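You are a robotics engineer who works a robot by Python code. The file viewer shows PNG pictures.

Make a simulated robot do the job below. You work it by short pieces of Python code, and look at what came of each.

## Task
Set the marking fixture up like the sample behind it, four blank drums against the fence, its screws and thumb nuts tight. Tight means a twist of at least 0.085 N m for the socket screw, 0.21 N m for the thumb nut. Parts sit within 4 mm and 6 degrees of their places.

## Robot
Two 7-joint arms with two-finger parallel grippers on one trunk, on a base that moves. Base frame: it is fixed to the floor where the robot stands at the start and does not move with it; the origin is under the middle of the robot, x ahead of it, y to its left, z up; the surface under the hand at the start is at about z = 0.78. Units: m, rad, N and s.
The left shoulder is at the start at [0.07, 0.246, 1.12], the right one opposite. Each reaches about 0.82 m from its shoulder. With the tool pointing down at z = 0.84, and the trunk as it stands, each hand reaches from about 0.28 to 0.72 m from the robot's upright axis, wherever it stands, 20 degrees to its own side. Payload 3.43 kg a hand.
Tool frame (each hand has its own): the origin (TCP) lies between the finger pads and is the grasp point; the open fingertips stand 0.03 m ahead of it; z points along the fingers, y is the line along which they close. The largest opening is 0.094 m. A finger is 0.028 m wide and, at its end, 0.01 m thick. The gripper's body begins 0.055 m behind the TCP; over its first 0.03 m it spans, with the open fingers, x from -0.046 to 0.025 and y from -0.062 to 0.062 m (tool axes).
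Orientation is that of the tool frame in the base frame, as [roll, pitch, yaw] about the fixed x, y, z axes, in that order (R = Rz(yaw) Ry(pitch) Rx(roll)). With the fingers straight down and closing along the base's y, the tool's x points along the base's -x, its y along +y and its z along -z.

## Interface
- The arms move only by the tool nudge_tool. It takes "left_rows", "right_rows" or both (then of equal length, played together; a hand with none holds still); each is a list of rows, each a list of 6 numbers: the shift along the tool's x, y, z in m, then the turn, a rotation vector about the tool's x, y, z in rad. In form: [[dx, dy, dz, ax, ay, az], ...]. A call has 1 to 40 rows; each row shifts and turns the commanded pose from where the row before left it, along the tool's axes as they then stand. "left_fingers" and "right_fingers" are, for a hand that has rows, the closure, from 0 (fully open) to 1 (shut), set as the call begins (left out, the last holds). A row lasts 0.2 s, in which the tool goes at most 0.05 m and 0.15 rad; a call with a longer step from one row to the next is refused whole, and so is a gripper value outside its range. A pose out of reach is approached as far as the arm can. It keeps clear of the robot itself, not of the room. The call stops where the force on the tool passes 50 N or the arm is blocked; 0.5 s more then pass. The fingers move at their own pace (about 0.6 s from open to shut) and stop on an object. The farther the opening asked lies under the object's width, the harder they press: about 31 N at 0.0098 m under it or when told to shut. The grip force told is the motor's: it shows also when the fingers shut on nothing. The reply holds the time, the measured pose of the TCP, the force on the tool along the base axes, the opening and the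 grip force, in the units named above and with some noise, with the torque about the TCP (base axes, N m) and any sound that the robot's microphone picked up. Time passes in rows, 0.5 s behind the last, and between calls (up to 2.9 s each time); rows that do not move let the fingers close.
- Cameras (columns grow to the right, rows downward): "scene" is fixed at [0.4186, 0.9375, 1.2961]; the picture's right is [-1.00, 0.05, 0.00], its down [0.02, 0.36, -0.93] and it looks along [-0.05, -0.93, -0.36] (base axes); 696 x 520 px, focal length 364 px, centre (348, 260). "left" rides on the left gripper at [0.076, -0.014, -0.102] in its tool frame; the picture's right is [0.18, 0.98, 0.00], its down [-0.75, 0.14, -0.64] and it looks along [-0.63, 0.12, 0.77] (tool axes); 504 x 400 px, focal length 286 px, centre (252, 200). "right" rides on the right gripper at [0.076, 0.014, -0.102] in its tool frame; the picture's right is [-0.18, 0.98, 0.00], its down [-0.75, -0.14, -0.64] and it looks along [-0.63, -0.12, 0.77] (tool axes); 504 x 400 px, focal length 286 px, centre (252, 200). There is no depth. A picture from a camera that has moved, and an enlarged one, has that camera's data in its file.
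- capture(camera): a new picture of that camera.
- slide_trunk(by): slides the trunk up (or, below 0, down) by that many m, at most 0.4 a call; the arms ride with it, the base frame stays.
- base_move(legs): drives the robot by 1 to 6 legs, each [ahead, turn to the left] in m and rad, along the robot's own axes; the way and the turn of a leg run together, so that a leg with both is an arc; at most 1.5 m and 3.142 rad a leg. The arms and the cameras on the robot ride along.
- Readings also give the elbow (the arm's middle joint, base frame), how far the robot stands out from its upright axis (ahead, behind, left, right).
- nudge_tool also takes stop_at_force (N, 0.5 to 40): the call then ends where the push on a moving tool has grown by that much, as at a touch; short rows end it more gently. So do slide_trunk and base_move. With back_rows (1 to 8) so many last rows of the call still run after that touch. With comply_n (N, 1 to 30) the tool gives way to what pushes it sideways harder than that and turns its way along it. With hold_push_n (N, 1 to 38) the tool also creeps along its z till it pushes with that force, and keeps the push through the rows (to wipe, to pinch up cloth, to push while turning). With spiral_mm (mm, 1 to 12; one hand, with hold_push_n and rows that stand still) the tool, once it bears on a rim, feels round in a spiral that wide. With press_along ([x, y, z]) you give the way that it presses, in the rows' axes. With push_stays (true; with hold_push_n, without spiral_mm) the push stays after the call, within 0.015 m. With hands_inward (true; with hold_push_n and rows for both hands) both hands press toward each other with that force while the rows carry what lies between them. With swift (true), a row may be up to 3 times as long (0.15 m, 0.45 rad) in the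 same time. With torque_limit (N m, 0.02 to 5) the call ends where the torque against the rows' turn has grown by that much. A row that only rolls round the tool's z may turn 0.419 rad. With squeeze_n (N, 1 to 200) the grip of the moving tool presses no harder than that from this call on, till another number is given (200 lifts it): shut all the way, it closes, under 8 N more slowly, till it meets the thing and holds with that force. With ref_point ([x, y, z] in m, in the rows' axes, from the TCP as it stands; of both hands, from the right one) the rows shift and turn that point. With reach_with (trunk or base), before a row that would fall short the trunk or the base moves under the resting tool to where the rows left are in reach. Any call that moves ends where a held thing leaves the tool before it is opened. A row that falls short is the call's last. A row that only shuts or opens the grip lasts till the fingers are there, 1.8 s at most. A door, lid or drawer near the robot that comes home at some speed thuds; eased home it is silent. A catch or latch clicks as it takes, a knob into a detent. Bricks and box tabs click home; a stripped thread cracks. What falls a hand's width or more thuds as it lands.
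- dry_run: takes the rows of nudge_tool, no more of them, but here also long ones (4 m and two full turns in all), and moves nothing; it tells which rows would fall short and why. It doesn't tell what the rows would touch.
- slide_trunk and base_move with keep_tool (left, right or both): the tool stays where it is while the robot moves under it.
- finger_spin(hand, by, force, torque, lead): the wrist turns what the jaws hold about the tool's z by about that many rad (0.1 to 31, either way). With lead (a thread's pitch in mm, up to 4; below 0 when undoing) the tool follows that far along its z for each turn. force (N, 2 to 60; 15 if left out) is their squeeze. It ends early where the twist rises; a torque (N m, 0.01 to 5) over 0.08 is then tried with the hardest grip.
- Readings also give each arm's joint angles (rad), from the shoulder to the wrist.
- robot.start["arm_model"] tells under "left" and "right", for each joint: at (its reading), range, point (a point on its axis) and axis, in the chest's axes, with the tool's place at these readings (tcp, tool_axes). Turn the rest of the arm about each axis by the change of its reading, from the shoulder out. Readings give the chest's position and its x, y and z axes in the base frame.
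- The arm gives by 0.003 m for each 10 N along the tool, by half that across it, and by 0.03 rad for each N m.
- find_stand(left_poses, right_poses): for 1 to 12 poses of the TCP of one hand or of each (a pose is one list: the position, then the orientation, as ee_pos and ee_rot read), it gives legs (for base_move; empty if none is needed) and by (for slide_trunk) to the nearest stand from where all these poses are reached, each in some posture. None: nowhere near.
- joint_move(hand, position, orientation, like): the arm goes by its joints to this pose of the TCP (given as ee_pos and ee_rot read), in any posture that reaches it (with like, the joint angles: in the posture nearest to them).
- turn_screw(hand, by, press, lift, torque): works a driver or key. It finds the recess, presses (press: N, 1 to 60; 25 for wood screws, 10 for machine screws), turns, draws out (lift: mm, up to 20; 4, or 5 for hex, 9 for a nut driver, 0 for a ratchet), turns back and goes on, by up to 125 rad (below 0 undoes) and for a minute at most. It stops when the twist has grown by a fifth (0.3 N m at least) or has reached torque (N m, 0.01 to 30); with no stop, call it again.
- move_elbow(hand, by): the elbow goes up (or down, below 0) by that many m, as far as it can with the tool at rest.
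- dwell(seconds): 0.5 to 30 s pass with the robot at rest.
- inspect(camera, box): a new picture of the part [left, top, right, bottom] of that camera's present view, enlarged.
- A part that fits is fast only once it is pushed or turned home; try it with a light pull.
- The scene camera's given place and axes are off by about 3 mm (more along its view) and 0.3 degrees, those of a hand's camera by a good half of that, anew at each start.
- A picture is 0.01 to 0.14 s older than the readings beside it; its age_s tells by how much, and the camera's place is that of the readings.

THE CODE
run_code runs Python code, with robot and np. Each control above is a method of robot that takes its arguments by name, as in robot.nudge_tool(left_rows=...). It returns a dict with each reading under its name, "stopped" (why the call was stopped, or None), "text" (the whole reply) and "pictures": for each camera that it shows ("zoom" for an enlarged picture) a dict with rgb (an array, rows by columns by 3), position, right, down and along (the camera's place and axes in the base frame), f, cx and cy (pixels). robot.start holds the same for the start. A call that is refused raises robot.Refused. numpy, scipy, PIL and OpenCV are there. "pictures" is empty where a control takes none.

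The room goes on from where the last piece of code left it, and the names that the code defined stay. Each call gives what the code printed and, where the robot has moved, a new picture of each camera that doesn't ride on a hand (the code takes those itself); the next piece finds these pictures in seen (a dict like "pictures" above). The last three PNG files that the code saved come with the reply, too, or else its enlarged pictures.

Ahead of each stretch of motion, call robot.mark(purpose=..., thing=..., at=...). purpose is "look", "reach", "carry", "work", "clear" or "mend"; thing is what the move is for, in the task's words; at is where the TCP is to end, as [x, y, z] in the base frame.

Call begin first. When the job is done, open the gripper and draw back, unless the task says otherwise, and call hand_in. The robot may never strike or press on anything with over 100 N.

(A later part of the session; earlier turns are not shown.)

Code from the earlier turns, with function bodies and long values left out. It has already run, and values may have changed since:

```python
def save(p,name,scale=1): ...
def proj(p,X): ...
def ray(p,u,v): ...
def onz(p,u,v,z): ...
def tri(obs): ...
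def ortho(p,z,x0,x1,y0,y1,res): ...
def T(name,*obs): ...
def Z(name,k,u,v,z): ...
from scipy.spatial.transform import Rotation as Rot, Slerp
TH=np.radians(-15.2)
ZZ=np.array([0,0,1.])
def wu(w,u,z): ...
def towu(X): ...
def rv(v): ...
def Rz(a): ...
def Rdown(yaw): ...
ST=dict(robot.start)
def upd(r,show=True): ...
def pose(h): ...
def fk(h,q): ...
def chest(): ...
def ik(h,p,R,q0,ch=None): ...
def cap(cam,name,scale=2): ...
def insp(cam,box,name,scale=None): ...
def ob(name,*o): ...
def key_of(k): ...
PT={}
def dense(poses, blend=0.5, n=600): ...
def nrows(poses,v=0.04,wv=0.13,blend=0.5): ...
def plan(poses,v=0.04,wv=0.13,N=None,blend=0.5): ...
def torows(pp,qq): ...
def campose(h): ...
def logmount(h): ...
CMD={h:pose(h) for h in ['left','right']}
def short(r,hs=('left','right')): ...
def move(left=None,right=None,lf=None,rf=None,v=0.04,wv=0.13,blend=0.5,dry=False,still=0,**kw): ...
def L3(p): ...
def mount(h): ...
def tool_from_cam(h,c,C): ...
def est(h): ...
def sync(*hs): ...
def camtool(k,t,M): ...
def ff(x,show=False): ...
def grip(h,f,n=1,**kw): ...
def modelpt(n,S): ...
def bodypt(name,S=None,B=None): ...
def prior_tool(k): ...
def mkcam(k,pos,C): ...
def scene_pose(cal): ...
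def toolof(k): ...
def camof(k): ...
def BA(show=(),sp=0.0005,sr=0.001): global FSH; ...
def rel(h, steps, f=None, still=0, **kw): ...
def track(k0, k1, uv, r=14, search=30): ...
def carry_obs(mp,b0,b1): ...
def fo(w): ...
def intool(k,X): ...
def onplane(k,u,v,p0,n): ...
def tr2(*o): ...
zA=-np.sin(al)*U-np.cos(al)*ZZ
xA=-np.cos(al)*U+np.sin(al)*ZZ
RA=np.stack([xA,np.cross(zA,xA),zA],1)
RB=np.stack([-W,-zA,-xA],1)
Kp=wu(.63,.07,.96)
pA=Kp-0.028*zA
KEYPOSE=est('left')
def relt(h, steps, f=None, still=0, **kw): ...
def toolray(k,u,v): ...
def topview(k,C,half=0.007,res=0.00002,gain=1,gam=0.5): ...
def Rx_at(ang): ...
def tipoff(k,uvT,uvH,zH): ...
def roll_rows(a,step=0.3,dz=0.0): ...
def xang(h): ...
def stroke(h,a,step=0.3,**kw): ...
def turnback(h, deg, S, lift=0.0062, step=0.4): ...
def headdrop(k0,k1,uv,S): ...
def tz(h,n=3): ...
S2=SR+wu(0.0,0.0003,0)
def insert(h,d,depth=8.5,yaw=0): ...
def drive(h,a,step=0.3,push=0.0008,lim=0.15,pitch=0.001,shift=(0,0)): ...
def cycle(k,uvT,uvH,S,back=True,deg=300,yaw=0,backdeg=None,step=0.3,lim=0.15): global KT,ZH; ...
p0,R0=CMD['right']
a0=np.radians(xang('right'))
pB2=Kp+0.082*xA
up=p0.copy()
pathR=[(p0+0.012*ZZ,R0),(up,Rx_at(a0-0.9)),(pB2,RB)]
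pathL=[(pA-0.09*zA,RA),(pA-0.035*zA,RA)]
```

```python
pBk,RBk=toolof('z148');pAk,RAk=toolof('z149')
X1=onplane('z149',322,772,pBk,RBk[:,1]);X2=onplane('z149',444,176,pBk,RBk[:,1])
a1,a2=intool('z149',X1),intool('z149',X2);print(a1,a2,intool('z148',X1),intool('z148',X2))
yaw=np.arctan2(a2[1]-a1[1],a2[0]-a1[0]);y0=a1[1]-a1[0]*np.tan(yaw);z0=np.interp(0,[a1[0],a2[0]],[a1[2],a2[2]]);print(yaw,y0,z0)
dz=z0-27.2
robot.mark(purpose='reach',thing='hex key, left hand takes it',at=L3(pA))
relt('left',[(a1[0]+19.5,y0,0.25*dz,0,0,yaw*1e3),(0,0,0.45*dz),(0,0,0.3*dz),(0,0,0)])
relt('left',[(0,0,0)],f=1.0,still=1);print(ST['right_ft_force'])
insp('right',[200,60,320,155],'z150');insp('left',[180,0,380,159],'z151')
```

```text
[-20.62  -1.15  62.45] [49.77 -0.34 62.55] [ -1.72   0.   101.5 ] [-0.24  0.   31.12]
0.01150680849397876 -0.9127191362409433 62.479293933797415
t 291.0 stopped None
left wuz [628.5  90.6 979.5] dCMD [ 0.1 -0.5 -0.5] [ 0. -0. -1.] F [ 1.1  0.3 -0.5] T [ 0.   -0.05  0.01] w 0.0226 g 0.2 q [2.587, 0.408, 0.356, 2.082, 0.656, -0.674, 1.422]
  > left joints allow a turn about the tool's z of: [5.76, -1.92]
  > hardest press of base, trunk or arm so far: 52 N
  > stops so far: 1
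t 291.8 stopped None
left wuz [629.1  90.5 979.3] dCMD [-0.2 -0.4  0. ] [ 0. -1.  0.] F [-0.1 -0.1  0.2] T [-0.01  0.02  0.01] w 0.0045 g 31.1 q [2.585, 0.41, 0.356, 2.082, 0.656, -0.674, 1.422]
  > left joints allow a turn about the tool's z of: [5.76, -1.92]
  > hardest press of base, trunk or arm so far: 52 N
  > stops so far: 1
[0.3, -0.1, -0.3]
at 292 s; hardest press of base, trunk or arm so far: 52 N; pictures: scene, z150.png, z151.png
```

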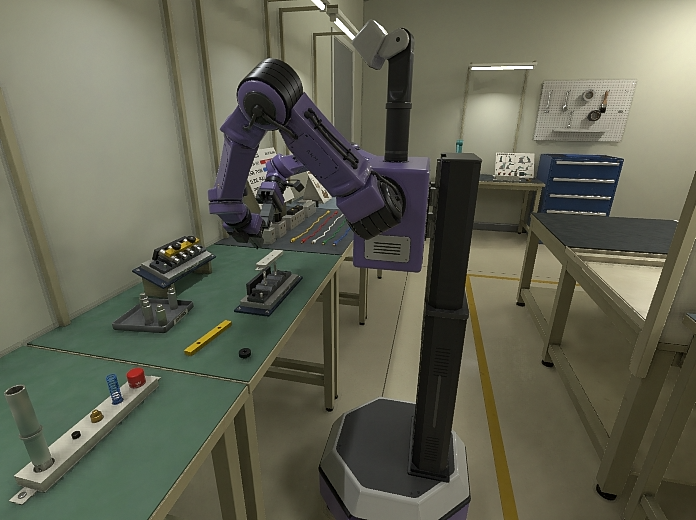

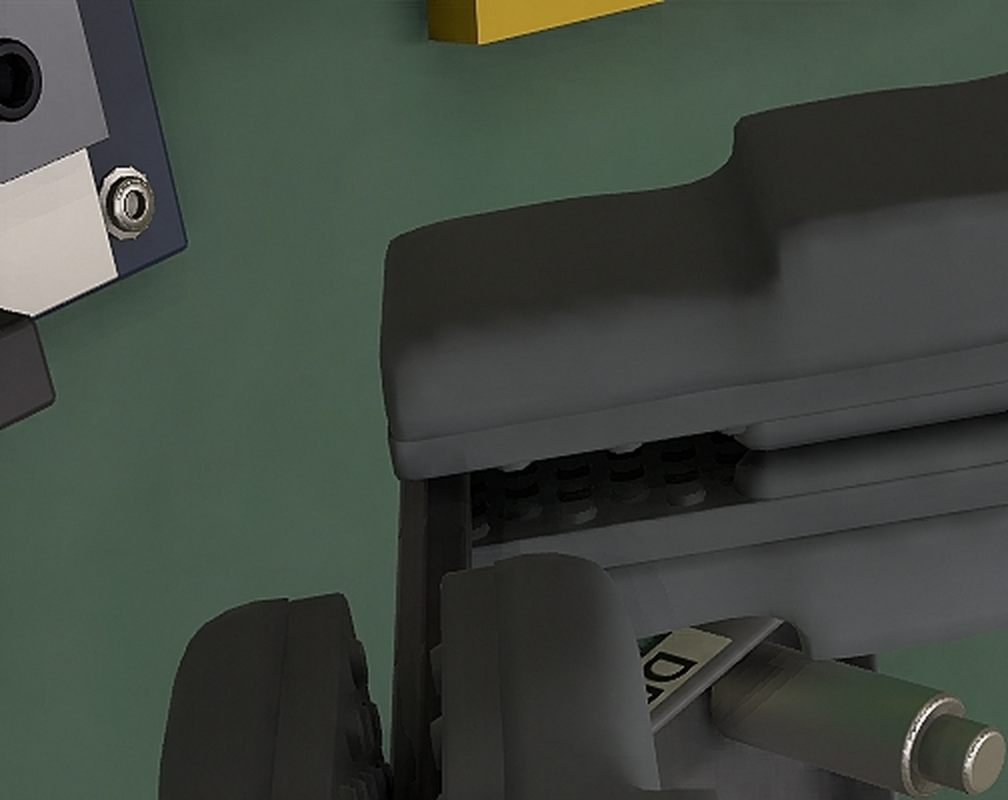

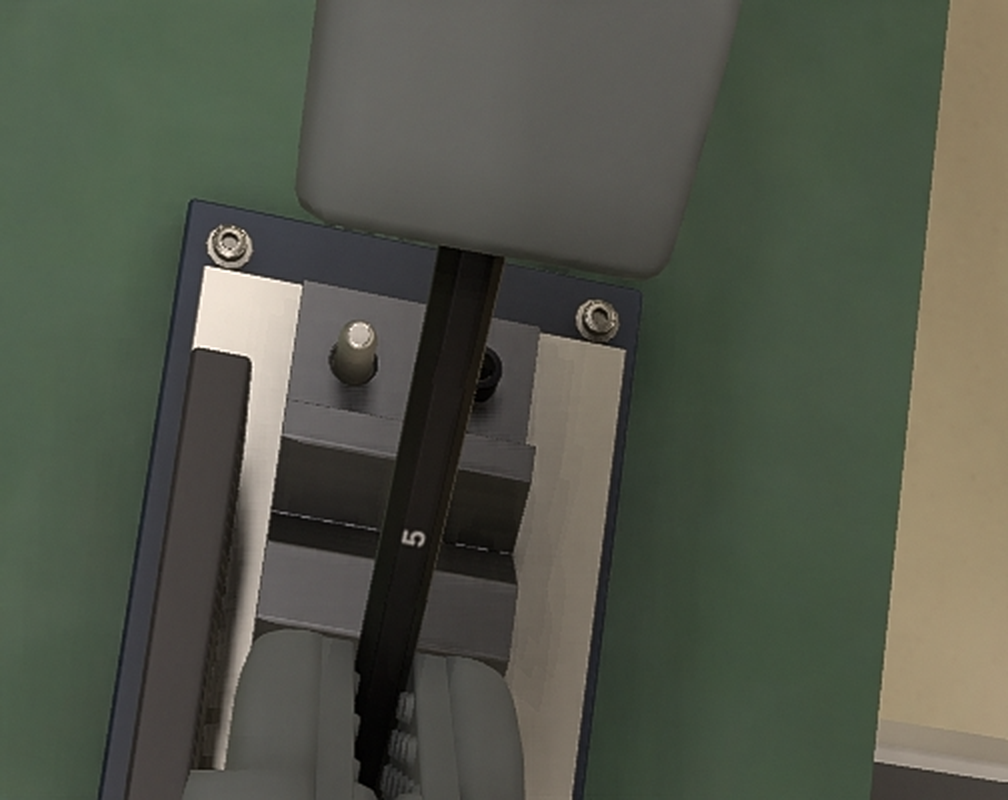

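```python
robot.mark(purpose='clear',thing='hex key, right hand lets go',at=L3(est('right')[0]+0.05*xA))
relt('right',[(0,0,0),(0,0,0),(0,0,-10),(0,0,-20),(0,0,-20)],f=fo(0.05))
insp('left',[180,0,380,159],'z152')
sync('left','right')
pk,Rk2=KEYPOSE
robot.mark(purpose='carry',thing='hex key back to its place',at=L3(pk))
pathR=[(CMD['right'][0]+0.06*xA,RB),(wu(.66,-.22,1.03),Rdown(TH))]
pathL=[(pk+0.085*ZZ,Rk2),(pk+0.006*ZZ,Rk2)]
move(left=pathL,right=pathR,dry=True)
move(left=pathL,right=pathR,v=0.035)
rel('left',[(0,0,-2.5),(0,0,-1.5),(0,0,-1.5),(0,0,-1.5),(0,0,-1.5)],stop_at_force=2.5)
insp('scene',[195,255,265,307.5],'z153')
```

```text
t 293.9 stopped None
right wuz [ 628.1  -24.6 1053.1] dCMD [-0.1 -0.7 -0.2] [ 0.  0. -0.] F [-0.5 -0.1  0.5] T [ 0.03 -0.03 -0.04] w 0.0504 g 0.0 q [1.909, 0.946, 1.405, 2.042, -0.618, -1.065, 1.199]
  > right joints allow a turn about the tool's z of: [3.142, -4.712]
  > hardest press of base, trunk or arm so far: 52 N
  > stops so far: 1
15 every row is in reach
t 297.5 stopped None
left wuz [798.   67.4 815.9] dCMD [ 0.5 -1.2  0.5] [-2. -4. -1.] F [-0.6  0.3  0.1] T [-0.02 -0.01  0.02] w 0.0045 g 30.7 q [1.89, -0.271, 0.244, 0.942, 0.122, -1.11, 1.101]
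right wuz [ 659.8 -219.8 1030.9] dCMD [-0.2  0.2  0.9] [ 4.  6. -5.] F [0.2 0.1 0.2] T [ 0.   -0.04 -0.01] w 0.0504 g 0.1 q [2.187, 0.995, 1.145, 1.906, -0.614, -1.906, 1.456]
  > left joints allow a turn about the tool's z of: [4.538, -1.396]
  > right joints allow a turn about the tool's z of: [2.967, -5.061]
  > hardest press of base, trunk or arm so far: 52 N
  > stops so far: 1
t 299.3 stopped stopped in row 5 (left hand): the force on the tool changed by as much as was asked; the commanded pose now lies on the row's line, as far along as the tool got
left wuz [797.8  68.9 809.8] dCMD [-0.4  1.1  2.2] [ 2. -1.  3.] F [0.3 0.4 1.7] T [ 0.06 -0.02  0.01] w 0.0045 g 31.0 q [1.878, -0.272, 0.239, 0.939, 0.119, -1.098, 1.098]
  > left joints allow a turn about the tool's z of: [4.538, -1.222]
  > hardest press of base, trunk or arm so far: 52 N
  > stops so far: 1
  > stopped in row 5 (left hand): the force on the tool changed by as much as was asked; the commanded pose now lies on the row's line, as far along as the tool got
at 299 s; hardest press of base, trunk or arm so far: 52 N; pictures: scene, z152.png, z153.png
```

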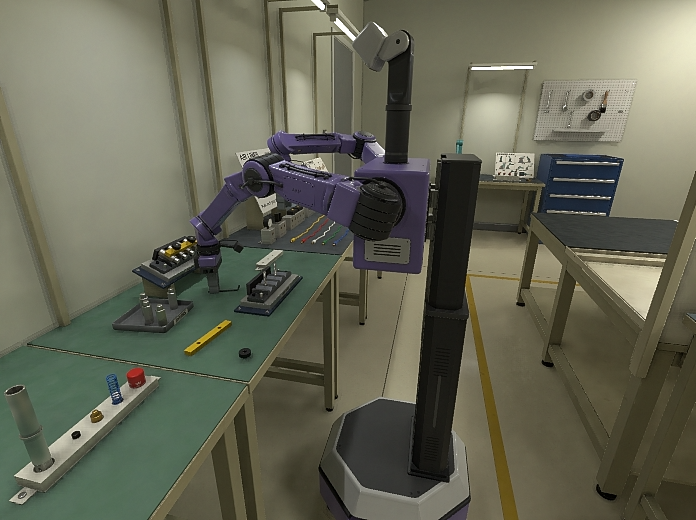

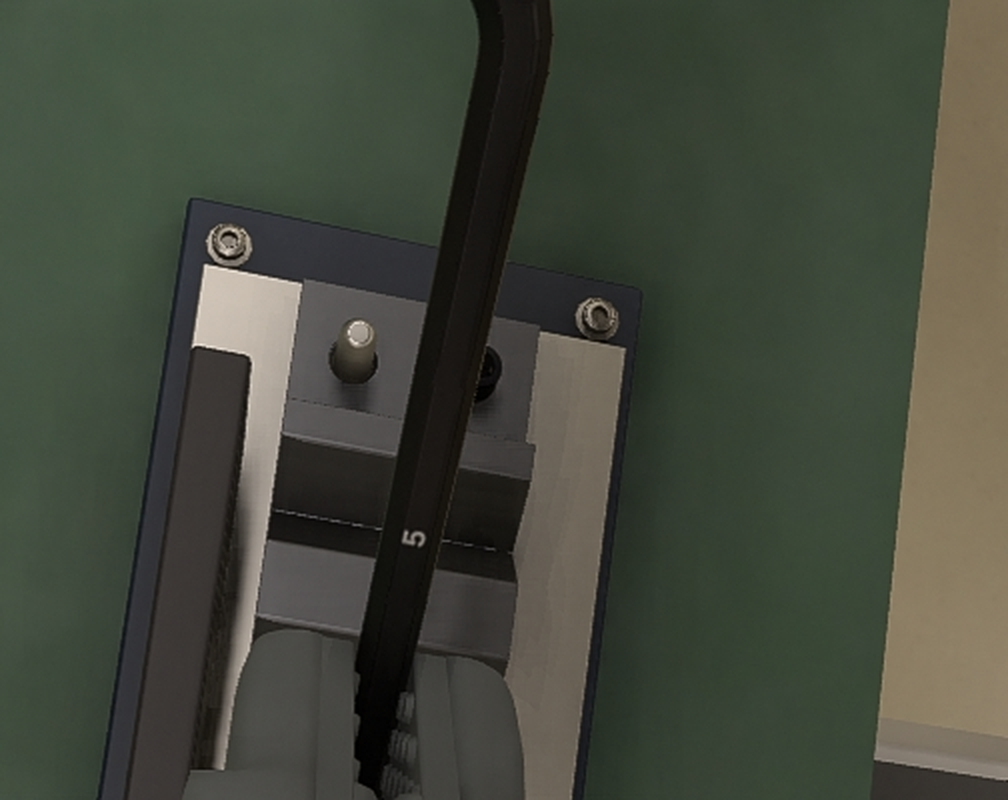

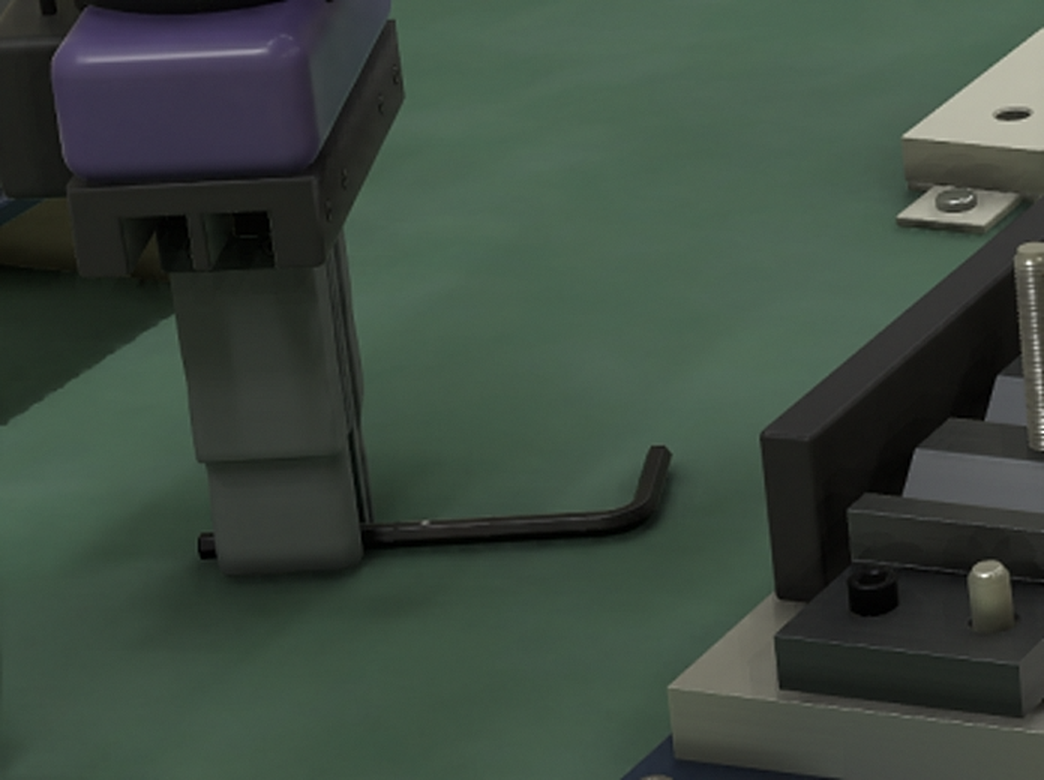

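```python
import inspect as _i
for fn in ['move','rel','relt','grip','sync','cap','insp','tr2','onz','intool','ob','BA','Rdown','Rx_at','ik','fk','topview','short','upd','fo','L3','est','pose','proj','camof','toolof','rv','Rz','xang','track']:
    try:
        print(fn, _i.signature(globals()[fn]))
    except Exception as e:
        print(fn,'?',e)
print({k:np.round(np.array(towu(v))*1000,1) for k,v in PT.items()})
print(ST.keys())
cap('scene','s20'); cap('left','l5'); insp('scene',[100,275,215,360],'z154')
```

```text
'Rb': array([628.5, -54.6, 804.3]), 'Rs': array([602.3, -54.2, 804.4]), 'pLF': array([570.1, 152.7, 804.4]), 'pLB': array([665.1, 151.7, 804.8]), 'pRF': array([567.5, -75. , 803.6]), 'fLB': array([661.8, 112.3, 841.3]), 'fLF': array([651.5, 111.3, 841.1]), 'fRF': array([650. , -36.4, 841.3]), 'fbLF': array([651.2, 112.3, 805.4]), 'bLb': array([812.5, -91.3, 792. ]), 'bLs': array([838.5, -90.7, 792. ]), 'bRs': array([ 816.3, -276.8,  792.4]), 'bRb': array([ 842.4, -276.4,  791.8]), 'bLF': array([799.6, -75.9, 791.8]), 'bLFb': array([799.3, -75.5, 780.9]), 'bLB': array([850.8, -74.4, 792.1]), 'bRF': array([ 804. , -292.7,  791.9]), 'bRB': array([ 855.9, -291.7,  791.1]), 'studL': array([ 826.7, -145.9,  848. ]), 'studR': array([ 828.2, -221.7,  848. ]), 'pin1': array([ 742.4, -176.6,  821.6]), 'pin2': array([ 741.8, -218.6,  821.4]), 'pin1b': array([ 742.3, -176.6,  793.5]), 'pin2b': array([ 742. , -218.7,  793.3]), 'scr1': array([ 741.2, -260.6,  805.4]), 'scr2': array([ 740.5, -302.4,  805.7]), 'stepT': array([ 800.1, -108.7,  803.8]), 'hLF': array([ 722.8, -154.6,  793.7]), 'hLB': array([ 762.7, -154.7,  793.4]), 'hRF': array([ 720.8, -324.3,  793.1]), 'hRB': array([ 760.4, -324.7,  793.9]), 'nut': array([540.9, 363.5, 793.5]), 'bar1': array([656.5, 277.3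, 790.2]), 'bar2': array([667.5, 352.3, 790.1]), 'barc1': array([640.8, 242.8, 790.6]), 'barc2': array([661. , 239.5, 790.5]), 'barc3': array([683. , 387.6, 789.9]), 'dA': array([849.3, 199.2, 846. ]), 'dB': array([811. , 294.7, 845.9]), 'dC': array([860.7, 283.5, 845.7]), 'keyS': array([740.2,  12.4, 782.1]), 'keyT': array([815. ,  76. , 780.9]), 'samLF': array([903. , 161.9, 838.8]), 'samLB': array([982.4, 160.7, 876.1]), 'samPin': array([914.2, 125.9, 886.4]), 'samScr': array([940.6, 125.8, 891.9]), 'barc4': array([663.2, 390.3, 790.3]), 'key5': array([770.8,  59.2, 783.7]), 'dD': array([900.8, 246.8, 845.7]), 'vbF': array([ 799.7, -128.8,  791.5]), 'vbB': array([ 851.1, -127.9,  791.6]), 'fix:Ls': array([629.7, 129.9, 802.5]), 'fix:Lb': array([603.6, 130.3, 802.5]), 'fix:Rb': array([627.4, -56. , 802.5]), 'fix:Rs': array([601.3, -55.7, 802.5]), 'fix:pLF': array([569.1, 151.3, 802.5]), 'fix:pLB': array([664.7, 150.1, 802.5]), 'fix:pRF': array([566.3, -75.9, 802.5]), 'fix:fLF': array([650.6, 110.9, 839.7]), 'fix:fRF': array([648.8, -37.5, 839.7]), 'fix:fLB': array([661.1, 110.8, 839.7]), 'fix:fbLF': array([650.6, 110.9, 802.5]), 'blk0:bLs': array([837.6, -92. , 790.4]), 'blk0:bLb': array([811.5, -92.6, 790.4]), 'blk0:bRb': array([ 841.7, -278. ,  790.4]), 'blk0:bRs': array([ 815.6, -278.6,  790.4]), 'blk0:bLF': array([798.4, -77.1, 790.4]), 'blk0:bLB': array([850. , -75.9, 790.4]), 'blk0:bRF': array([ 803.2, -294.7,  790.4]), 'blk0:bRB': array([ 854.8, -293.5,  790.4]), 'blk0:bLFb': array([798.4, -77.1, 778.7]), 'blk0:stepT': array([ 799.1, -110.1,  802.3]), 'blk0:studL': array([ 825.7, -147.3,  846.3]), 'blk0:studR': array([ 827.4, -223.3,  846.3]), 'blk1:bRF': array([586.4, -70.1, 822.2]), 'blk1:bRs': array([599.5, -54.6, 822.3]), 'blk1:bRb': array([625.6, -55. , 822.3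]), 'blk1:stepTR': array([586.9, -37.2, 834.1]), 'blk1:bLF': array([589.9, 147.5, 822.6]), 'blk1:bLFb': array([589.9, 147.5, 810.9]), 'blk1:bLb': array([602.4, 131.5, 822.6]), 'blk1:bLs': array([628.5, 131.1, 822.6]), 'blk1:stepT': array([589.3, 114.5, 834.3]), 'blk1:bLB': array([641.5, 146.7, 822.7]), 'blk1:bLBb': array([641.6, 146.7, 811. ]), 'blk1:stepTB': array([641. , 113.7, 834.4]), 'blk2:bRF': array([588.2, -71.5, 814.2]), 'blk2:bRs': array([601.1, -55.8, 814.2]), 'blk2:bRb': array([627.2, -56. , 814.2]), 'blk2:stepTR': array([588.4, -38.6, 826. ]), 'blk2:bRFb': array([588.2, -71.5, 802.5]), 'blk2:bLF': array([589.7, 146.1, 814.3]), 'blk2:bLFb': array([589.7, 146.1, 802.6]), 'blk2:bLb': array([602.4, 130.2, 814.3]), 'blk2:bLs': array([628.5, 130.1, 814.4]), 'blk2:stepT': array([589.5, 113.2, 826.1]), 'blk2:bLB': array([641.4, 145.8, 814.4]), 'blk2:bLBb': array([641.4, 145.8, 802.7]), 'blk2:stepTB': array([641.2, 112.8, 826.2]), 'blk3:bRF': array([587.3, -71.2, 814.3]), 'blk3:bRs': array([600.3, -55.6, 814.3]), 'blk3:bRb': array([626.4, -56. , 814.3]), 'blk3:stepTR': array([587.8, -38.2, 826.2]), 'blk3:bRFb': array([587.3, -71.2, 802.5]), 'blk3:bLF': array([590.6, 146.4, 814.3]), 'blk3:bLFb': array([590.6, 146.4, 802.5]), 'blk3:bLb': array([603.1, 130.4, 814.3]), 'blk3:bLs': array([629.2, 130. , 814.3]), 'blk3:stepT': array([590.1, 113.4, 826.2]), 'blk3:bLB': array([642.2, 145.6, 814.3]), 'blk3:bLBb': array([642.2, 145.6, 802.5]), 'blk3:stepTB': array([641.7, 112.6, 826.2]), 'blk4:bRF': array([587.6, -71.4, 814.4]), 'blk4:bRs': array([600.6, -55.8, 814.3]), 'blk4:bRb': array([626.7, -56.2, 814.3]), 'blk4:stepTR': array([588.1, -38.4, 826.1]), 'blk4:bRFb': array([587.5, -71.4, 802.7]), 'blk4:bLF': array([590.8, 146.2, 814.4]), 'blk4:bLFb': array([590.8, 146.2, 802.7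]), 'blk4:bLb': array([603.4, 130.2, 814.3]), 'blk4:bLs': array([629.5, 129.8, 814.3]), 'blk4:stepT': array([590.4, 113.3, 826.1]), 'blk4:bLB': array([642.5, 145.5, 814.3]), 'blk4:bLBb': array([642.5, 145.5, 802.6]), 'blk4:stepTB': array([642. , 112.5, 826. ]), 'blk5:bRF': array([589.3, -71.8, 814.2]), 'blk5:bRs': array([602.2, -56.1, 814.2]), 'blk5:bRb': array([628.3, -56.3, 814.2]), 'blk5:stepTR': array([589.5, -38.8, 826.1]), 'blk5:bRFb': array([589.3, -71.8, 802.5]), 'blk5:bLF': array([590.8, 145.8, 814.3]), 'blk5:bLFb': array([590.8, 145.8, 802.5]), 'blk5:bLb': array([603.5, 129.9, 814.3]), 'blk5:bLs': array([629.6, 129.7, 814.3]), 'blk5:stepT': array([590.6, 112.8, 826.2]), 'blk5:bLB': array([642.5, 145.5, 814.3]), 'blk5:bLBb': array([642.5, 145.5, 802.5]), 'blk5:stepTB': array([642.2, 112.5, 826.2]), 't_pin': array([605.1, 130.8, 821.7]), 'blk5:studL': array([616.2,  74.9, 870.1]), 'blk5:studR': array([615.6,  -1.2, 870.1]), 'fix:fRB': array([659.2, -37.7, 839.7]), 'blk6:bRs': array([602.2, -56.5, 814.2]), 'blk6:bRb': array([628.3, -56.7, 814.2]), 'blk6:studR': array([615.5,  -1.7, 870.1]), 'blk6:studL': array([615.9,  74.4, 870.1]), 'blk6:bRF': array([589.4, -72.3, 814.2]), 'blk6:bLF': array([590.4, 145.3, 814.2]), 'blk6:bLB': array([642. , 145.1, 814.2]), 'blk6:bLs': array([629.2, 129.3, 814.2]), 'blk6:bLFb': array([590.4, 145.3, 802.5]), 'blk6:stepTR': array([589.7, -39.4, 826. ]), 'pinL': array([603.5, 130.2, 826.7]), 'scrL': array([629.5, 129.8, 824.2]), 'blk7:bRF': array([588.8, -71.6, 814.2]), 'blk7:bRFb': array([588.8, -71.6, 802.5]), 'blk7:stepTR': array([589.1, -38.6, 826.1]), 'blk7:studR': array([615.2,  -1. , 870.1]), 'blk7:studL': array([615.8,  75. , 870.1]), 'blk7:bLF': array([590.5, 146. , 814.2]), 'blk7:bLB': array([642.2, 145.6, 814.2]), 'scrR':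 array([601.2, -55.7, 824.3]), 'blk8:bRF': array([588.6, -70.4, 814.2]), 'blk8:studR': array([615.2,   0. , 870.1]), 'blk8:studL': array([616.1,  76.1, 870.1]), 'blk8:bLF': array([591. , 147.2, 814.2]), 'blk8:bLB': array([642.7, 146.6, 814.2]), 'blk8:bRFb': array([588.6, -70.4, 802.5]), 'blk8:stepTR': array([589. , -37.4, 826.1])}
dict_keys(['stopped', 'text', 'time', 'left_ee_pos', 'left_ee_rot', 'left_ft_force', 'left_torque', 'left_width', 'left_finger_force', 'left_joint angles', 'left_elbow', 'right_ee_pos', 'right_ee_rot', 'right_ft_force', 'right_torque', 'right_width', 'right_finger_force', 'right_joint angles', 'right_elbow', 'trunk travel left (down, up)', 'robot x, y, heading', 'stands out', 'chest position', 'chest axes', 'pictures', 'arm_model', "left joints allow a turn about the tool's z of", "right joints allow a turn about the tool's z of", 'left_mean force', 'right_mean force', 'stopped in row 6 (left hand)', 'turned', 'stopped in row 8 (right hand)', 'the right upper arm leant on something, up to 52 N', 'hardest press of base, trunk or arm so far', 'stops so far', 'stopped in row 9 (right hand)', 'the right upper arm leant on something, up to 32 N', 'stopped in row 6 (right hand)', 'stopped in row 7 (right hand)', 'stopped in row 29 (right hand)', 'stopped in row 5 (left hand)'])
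at 299 s; hardest press of base, trunk or arm so far: 52 N; pictures: s20.png, l5.png, z154.png
```

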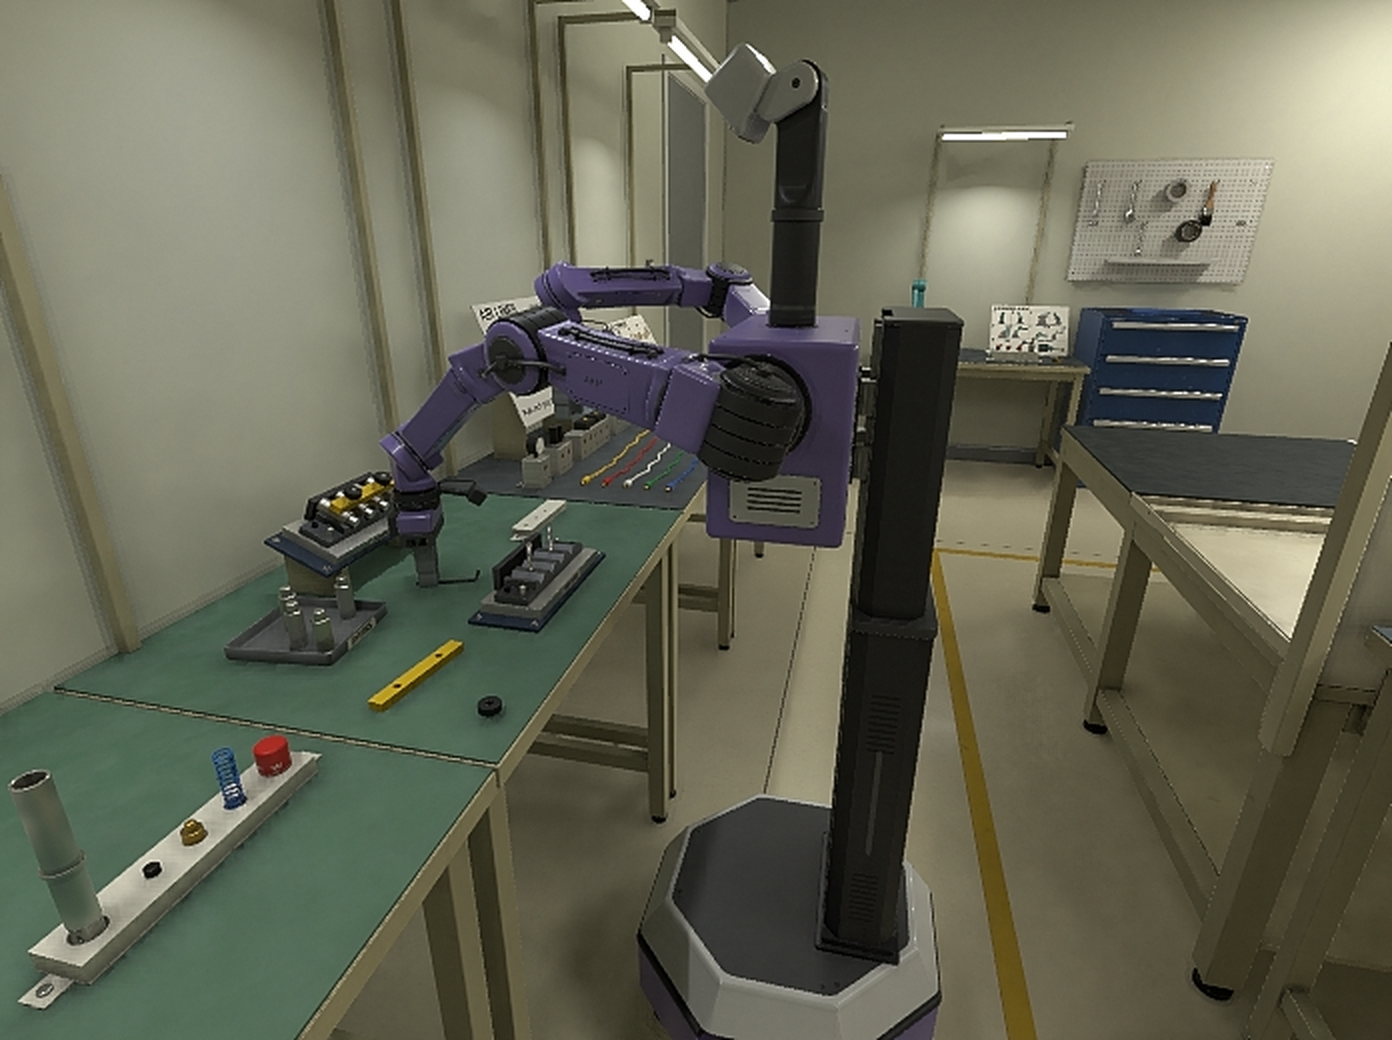

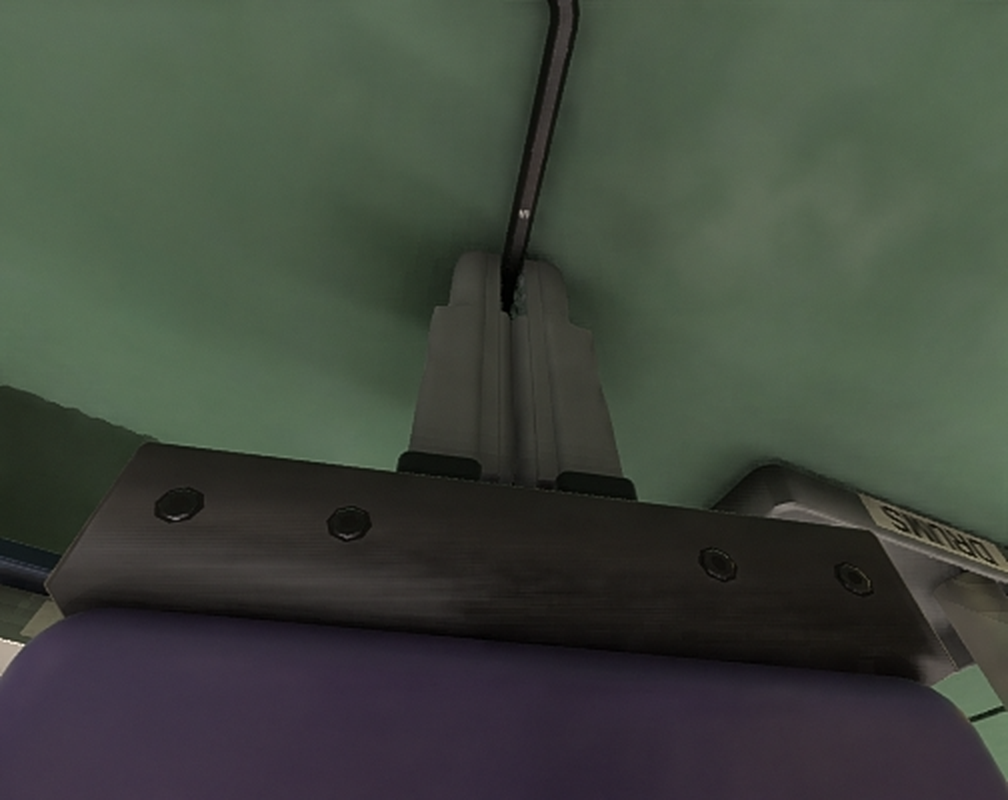

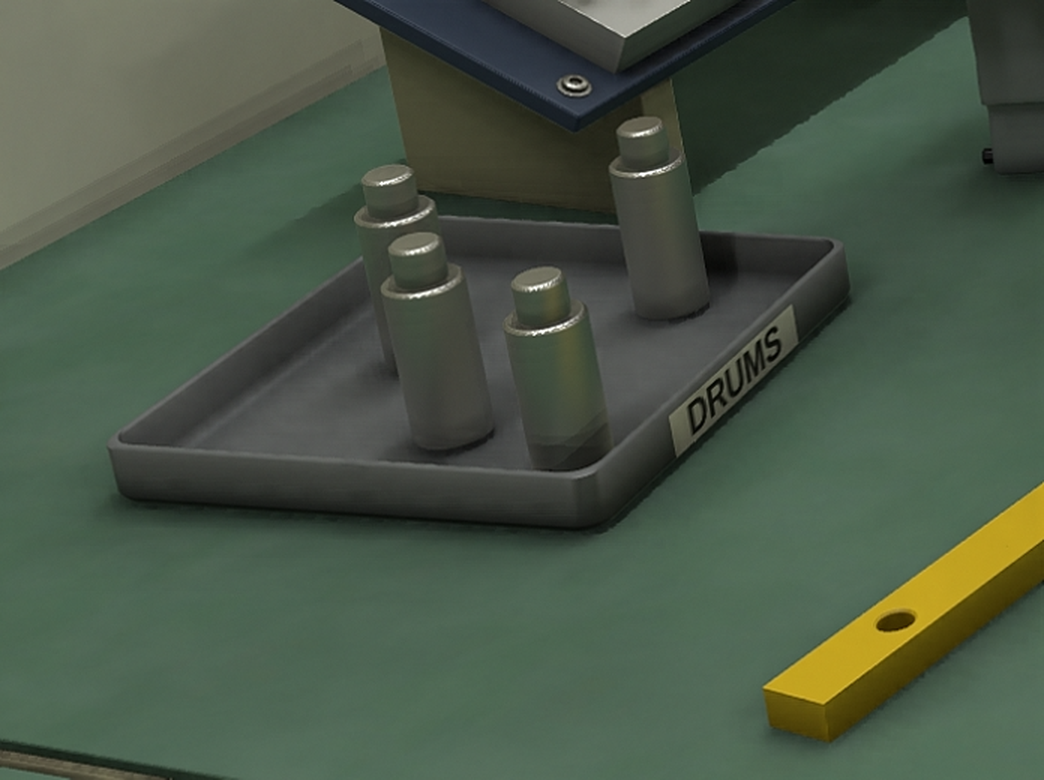

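```python
for h in ['left','right']:
    print(h, np.round(np.array(towu(pose(h)[0]))*1000,1), np.round(ST[h+'_ee_rot'],3), ST[h+'_joint angles'], ST[h+'_width'])
print(robot.start['arm_model']['left'])
insp('scene',[125,225,215,293],'z155'); insp('scene',[232,255,307,311],'z156')
```

```text
left [797.8  68.9 809.8] [-3.14  -0.001 -3.043] [1.878, -0.272, 0.239, 0.939, 0.119, -1.098, 1.098] 0.0045
right [ 659.8 -220.  1030.9] [ 3.138 -0.006  2.871] [2.187, 0.995, 1.145, 1.904, -0.614, -1.908, 1.456] 0.0504
{'at': [2.35742, -0.19705, 0.46722, 0.90059, 0.34558, -1.75632, 1.03236], 'range': [[-1.15192, 2.96706], [-0.40143, 2.56563], [-2.56563, 2.56563], [0.03491, 2.51327], [-2.86234, 2.86234], [-2.86234, 2.86234], [-3.00197, 3.00197]], 'point': [[0.0698, 0.1772, 0.0001], [0.0698, 0.2464, 0.0001], [0.13, 0.2294, 0.0604], [0.2872, 0.1766, 0.1806], [0.3867, 0.1301, 0.1975], [0.5861, 0.0238, 0.1721], [0.5861, 0.0238, 0.1171]], 'axis': [[0.0, -1.0, 0.0001], [-0.7081, 0.0001, 0.7061], [-0.6925, 0.1957, -0.6944], [0.4424, 0.8755, -0.1943], [-0.8768, 0.4678, 0.1117], [-0.7436, -0.4439, 0.5], [-0.0002, 0.0, 1.0]], 'slides': [False, False, False, False, False, False, False], 'tcp': [0.5861, 0.0238, -0.0179], 'tool_axes': [[-1.0, 0.0002, -0.0002], [0.0002, 1.0, 0.0], [0.0002, 0.0, -1.0]]}
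at 299 s; hardest press of base, trunk or arm so far: 52 N; pictures: z155.png, z156.png
```

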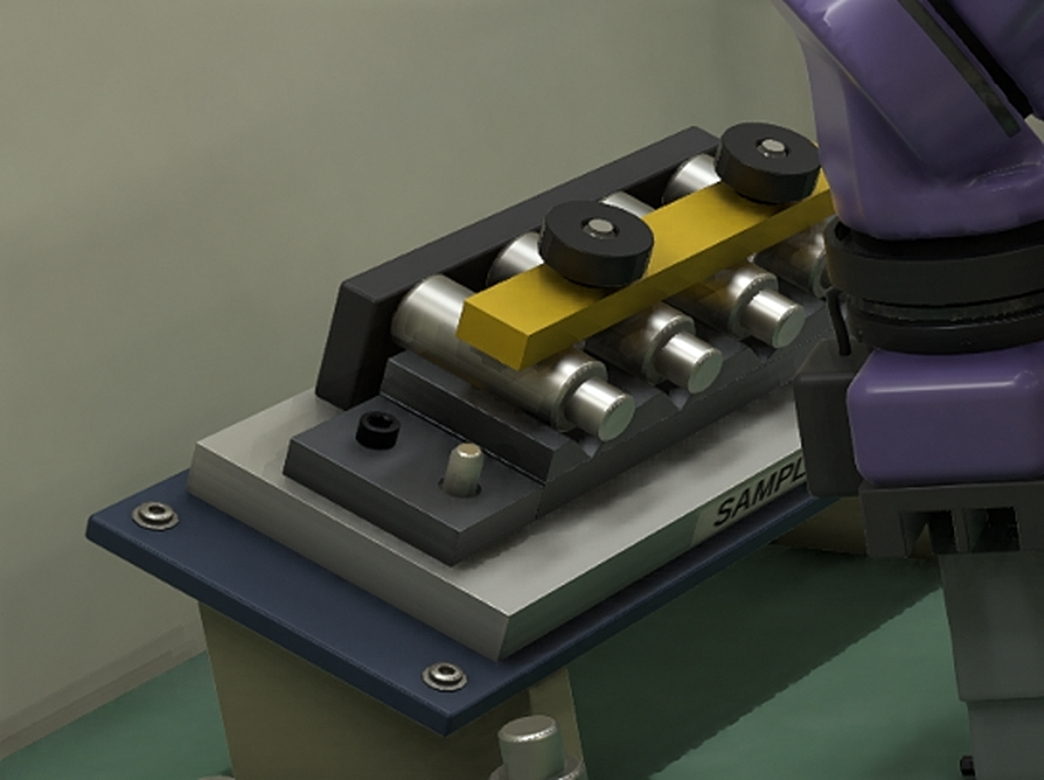

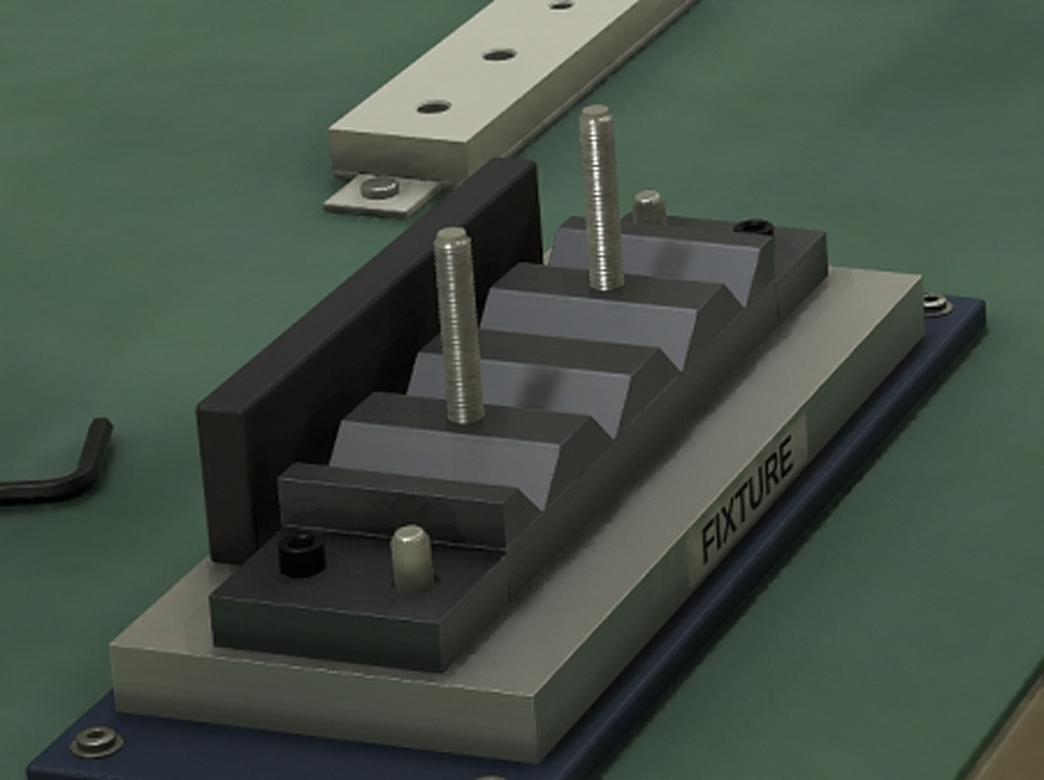

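```python
insp('scene',[195,265,245,302],'z157')
```

```text
at 299 s; hardest press of base, trunk or arm so far: 52 N; pictures: z157.png
```

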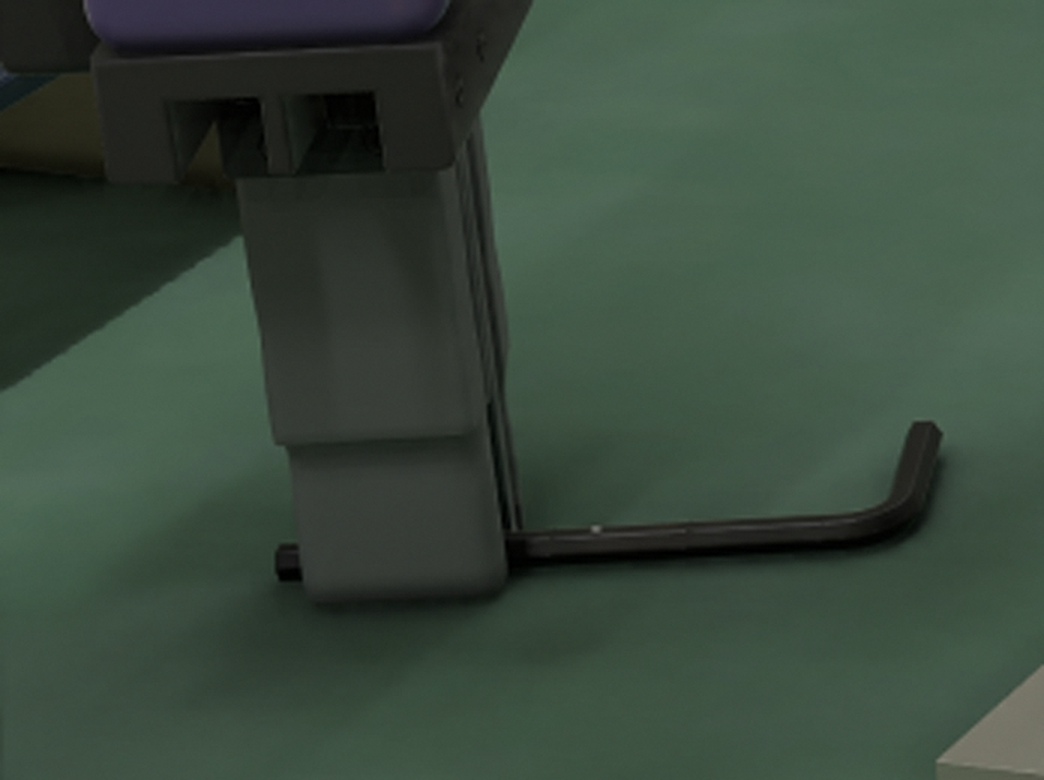

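```python
ez=np.array([0,0,1.])
def hdir(a): return np.array([np.cos(a),np.sin(a),0.])
def Rpick(phi,th=np.pi/4):
    h=hdir(TH+phi);z=np.sin(th)*h-np.cos(th)*ez;x=-np.cos(th)*h-np.sin(th)*ez
    return np.c_[x,np.cross(z,x),z]
def Rplace(th=np.pi/4,yaw=-0.012):
    h=hdir(TH+yaw);z=np.cos(th)*h-np.sin(th)*ez;x=np.sin(th)*h+np.cos(th)*ez
    return np.c_[x,np.cross(z,x),z]
S_t=np.array([0.0038,0,0.0229]); a_t=np.array([-1,0,-1])/2**.5
Wf=hdir(TH-0.012);Uf=hdir(TH-0.012+np.pi/2)
blkc=(bodypt('blk8:studL')+bodypt('blk8:studR'))/2
def slot(i):  # spigot-end centre of the lying drum, i=0 rightmost
    p=blkc+Uf*(-0.057+0.038*i)+Wf*(0.0341-0.0665);p=p.copy();p[2]=0.8316;return p
for i in range(4): print(i,(towu(slot(i))*1e3).round(1))
def top(n): p=PT[n].copy();p[2]=0.8473;return p
def chain(poses,q0,h='left',show=4):
    pp,qq=plan(poses);q=np.array(q0,float);out=[]
    for p,R in zip(pp,qq.as_matrix()):
        q1,e=ik(h,p,R,q);out.append(np.r_[q1,e,np.abs(q1-q).max()]);q=q1
    out=np.array(out);print(len(out),'rows; max err',out[:,7].max().round(4),'max dq',out[1:,8].max().round(2));print(out[::show,:7].round(2));print(out[-1,:7].round(2));return q
sync('left')
for phi in [0.,-0.5,-0.8]:
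    print('phi',phi)
    Rp=Rpick(phi);g=top('dA')-Rp@S_t;Rl=Rplace();pl=slot(0)-Rl@S_t
    p0,R0=CMD['left']
    q=chain([(p0,R0),(p0+0.08*ez,R0),(g-0.045*Rp[:,2],Rp),(g,Rp)],ST['left_joint angles'],show=6)
    q=chain([(g,Rp),(g+0.05*ez,Rp),(pl+0.075*ez,Rl),(pl,Rl)],q)
```

```text
0 [582.5 -18.5 831.6]
1 [583.   19.5 831.6]
2 [583.5  57.5 831.6]
3 [583.9  95.5 831.6]
phi 0.0
13 rows; max err 0.0 max dq 0.21
[[ 1.88 -0.27  0.24  0.94  0.12 -1.09  1.1 ]
 [ 2.32 -0.24  0.19  1.51 -0.13 -0.55  0.88]
 [ 2.24 -0.4  -0.11  1.7  -0.32  0.28  0.58]]
[ 2.24 -0.4  -0.11  1.7  -0.32  0.28  0.58]
30 rows; max err 0.0 max dq 0.16
[[ 2.24 -0.4  -0.11  1.7  -0.32  0.28  0.58]
 [ 2.44 -0.38  0.01  1.83 -0.19  0.2   0.73]
 [ 2.55 -0.4   0.16  1.97  0.29  0.26  0.78]
 [ 2.64 -0.4   0.33  2.08  0.64  0.36  0.96]
 [ 2.68 -0.34  0.52  2.16  0.87  0.53  1.18]
 [ 2.65 -0.27  0.71  2.2   0.97  0.76  1.5 ]
 [ 2.59 -0.25  0.89  2.22  1.01  0.99  1.91]
 [ 2.37 -0.4   0.89  2.14  0.85  1.16  2.33]]
[ 2.3  -0.4   0.87  2.12  0.78  1.21  2.33]
phi -0.5
15 rows; max err 0.0 max dq 0.17
[[ 1.88 -0.27  0.24  0.94  0.12 -1.09  1.1 ]
 [ 2.27 -0.11  0.28  1.46 -0.13 -0.63  0.71]
 [ 2.29  0.37  0.24  1.77 -0.8   0.12  0.02]]
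[ 2.16  0.35  0.3   1.64 -0.82  0.12  0.02]
27 rows; max err 0.4236 max dq 0.66
[[ 2.16  0.35  0.3   1.64 -0.82  0.12  0.02]
 [ 2.36  0.26  0.25  1.78 -0.86  0.05 -0.03]
 [ 2.51 -0.09  0.18  1.95 -0.93  0.16 -0.19]
 [ 2.69 -0.4   0.25  2.08 -0.81  0.19 -0.5 ]
 [ 2.79 -0.4   0.51  2.17  0.94  0.22 -2.63]
 [ 2.85 -0.4   0.72  2.27  0.83  0.45 -3.  ]
 [ 2.76 -0.4   0.77  2.32  0.38  0.51 -3.  ]]
[ 2.55 -0.4   0.69  2.27  0.26  0.61 -3.  ]
phi -0.8
16 rows; max err 0.0 max dq 0.21
[[ 1.88 -0.27  0.24  0.94  0.12 -1.09  1.1 ]
 [ 2.23 -0.05  0.32  1.42 -0.13 -0.68  0.62]
 [ 2.15  0.65  0.53  1.66 -0.66 -0.29 -0.29]]
[ 1.88  0.72  0.78  1.5  -0.65 -0.33 -0.57]
26 rows; max err 0.0001 max dq 0.44
[[ 1.88  0.72  0.78  1.5  -0.65 -0.33 -0.57]
 [ 2.14  0.66  0.63  1.67 -0.76 -0.36 -0.5 ]
 [ 2.36  0.37  0.44  1.88 -1.01 -0.24 -0.48]
 [ 2.6  -0.11  0.34  2.04 -1.17 -0.04 -0.44]
 [ 2.71 -0.25  0.56  2.16 -1.68 -0.31 -0.02]
 [ 2.82 -0.4   0.81  2.2  -1.55 -0.56 -0.23]
 [ 2.37 -0.4   0.89  2.14 -1.66 -1.16 -0.17]]
[ 2.3  -0.4   0.87  2.12 -1.69 -1.21 -0.15]
at 299 s; hardest press of base, trunk or arm so far: 52 N; pictures: none, as the robot has not moved
```

```python
def dry(h,poses):
    pp=np.array([CMD[h][0]]+[p for p,R in poses]);qq=Rot.from_matrix(np.array([CMD[h][1]]+[R for p,R in poses]))
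    print(robot.dry_run(**{h+'_rows':torows(pp,qq)})['text'])
p0,R0=CMD['left']
for phi in [0.1,-0.8,-1.0,-1.2]:
  for n,i in (('dA',0),('dD',3)):
    Rp=Rpick(phi);g=top(n)-Rp@S_t;Rl=Rplace();pl=slot(i)-Rl@S_t
    print('phi',phi,n)
    dry('left',[(p0+0.08*ez,R0),(g-0.045*Rp[:,2],Rp),(g,Rp),(g+0.05*ez,Rp),(pl+0.075*ez,Rl),(pl,Rl)])
for phi in [-1.0,-1.2]:
    print('phi',phi)
    Rp=Rpick(phi);g=top('dA')-Rp@S_t;Rl=Rplace();pl=slot(0)-Rl@S_t
    q=chain([(p0,R0),(p0+0.08*ez,R0),(g-0.045*Rp[:,2],Rp),(g,Rp)],ST['left_joint angles'],show=6)
    q=chain([(g,Rp),(g+0.05*ez,Rp),(pl+0.075*ez,Rl),(pl,Rl)],q)
```

```text
phi 0.1 dA
left hand would fall short: row 5, 6 (row 5: the arm would meet the robot's body; short by 0.146 m and 1.292 rad; another posture of the arm reaches the last pose; with reach_with the robot looks for a place from which the rows are in reach)
phi 0.1 dD
left hand would fall short: row 5, 6 (row 5: joint 3, 7 at its end (1 is at the shoulder); short by 0.175 m and 1.518 rad; another posture of the arm reaches the last pose; with reach_with the robot looks for a place from which the rows are in reach)
phi -0.8 dA
every row is in reach
phi -0.8 dD
left hand would fall short: row 5 (row 5: joint 4 at its end (1 is at the shoulder); short by 0.005 m and 0.035 rad; another posture of the arm reaches the last pose; with reach_with the robot looks for a place from which the rows are in reach)
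phi -1.0 dA
every row is in reach
phi -1.0 dD
left hand would fall short: row 5 (row 5: joint 4 at its end (1 is at the shoulder); short by 0.004 m and 0.017 rad; another posture of the arm reaches the last pose; with reach_with the robot looks for a place from which the rows are in reach)
phi -1.2 dA
every row is in reach
phi -1.2 dD
left hand would fall short: row 5 (row 5: joint 4 at its end (1 is at the shoulder); short by 0.004 m and 0.017 rad; another posture of the arm reaches the last pose; with reach_with the robot looks for a place from which the rows are in reach)
phi -1.0
18 rows; max err 0.0 max dq 0.2
[[ 1.88 -0.27  0.24  0.94  0.12 -1.09  1.1 ]
 [ 2.2  -0.05  0.33  1.36 -0.09 -0.77  0.64]
 [ 2.13  0.55  0.55  1.57 -0.5  -0.44 -0.25]]
[ 1.76  0.75  0.94  1.37 -0.42 -0.58 -0.88]
25 rows; max err 0.0 max dq 0.25
[[ 1.76  0.75  0.94  1.37 -0.42 -0.58 -0.88]
 [ 2.01  0.73  0.8   1.57 -0.59 -0.59 -0.79]
 [ 2.25  0.53  0.6   1.82 -0.93 -0.47 -0.72]
 [ 2.48  0.15  0.5   2.02 -1.27 -0.34 -0.52]
 [ 2.66 -0.17  0.62  2.15 -1.56 -0.43 -0.27]
 [ 2.8  -0.39  0.87  2.2  -1.51 -0.67 -0.32]
 [ 2.3  -0.4   0.87  2.12 -1.69 -1.21 -0.15]]
[ 2.3  -0.4   0.87  2.12 -1.69 -1.21 -0.15]
phi -1.2
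19 rows; max err 0.0 max dq 0.18
[[ 1.88 -0.27  0.24  0.94  0.12 -1.09  1.1 ]
 [ 2.18 -0.04  0.35  1.33 -0.07 -0.8   0.61]
 [ 2.07  0.54  0.61  1.48 -0.4  -0.59 -0.32]
 [ 1.68  0.7   1.02  1.2  -0.24 -0.85 -1.08]]
[ 1.68  0.7   1.02  1.2  -0.24 -0.85 -1.08]
24 rows; max err 0.0 max dq 0.16
[[ 1.68  0.7   1.02  1.2  -0.24 -0.85 -1.08]
 [ 1.91  0.72  0.91  1.45 -0.44 -0.81 -1.  ]
 [ 2.16  0.59  0.72  1.76 -0.84 -0.65 -0.92]
 [ 2.4   0.27  0.61  2.01 -1.24 -0.54 -0.67]
 [ 2.55 -0.05  0.72  2.16 -1.52 -0.65 -0.39]
 [ 2.68 -0.35  0.94  2.2  -1.51 -0.9  -0.34]]
[ 2.3  -0.4   0.87  2.12 -1.69 -1.21 -0.15]
at 299 s; hardest press of base, trunk or arm so far: 52 N; pictures: scene
```

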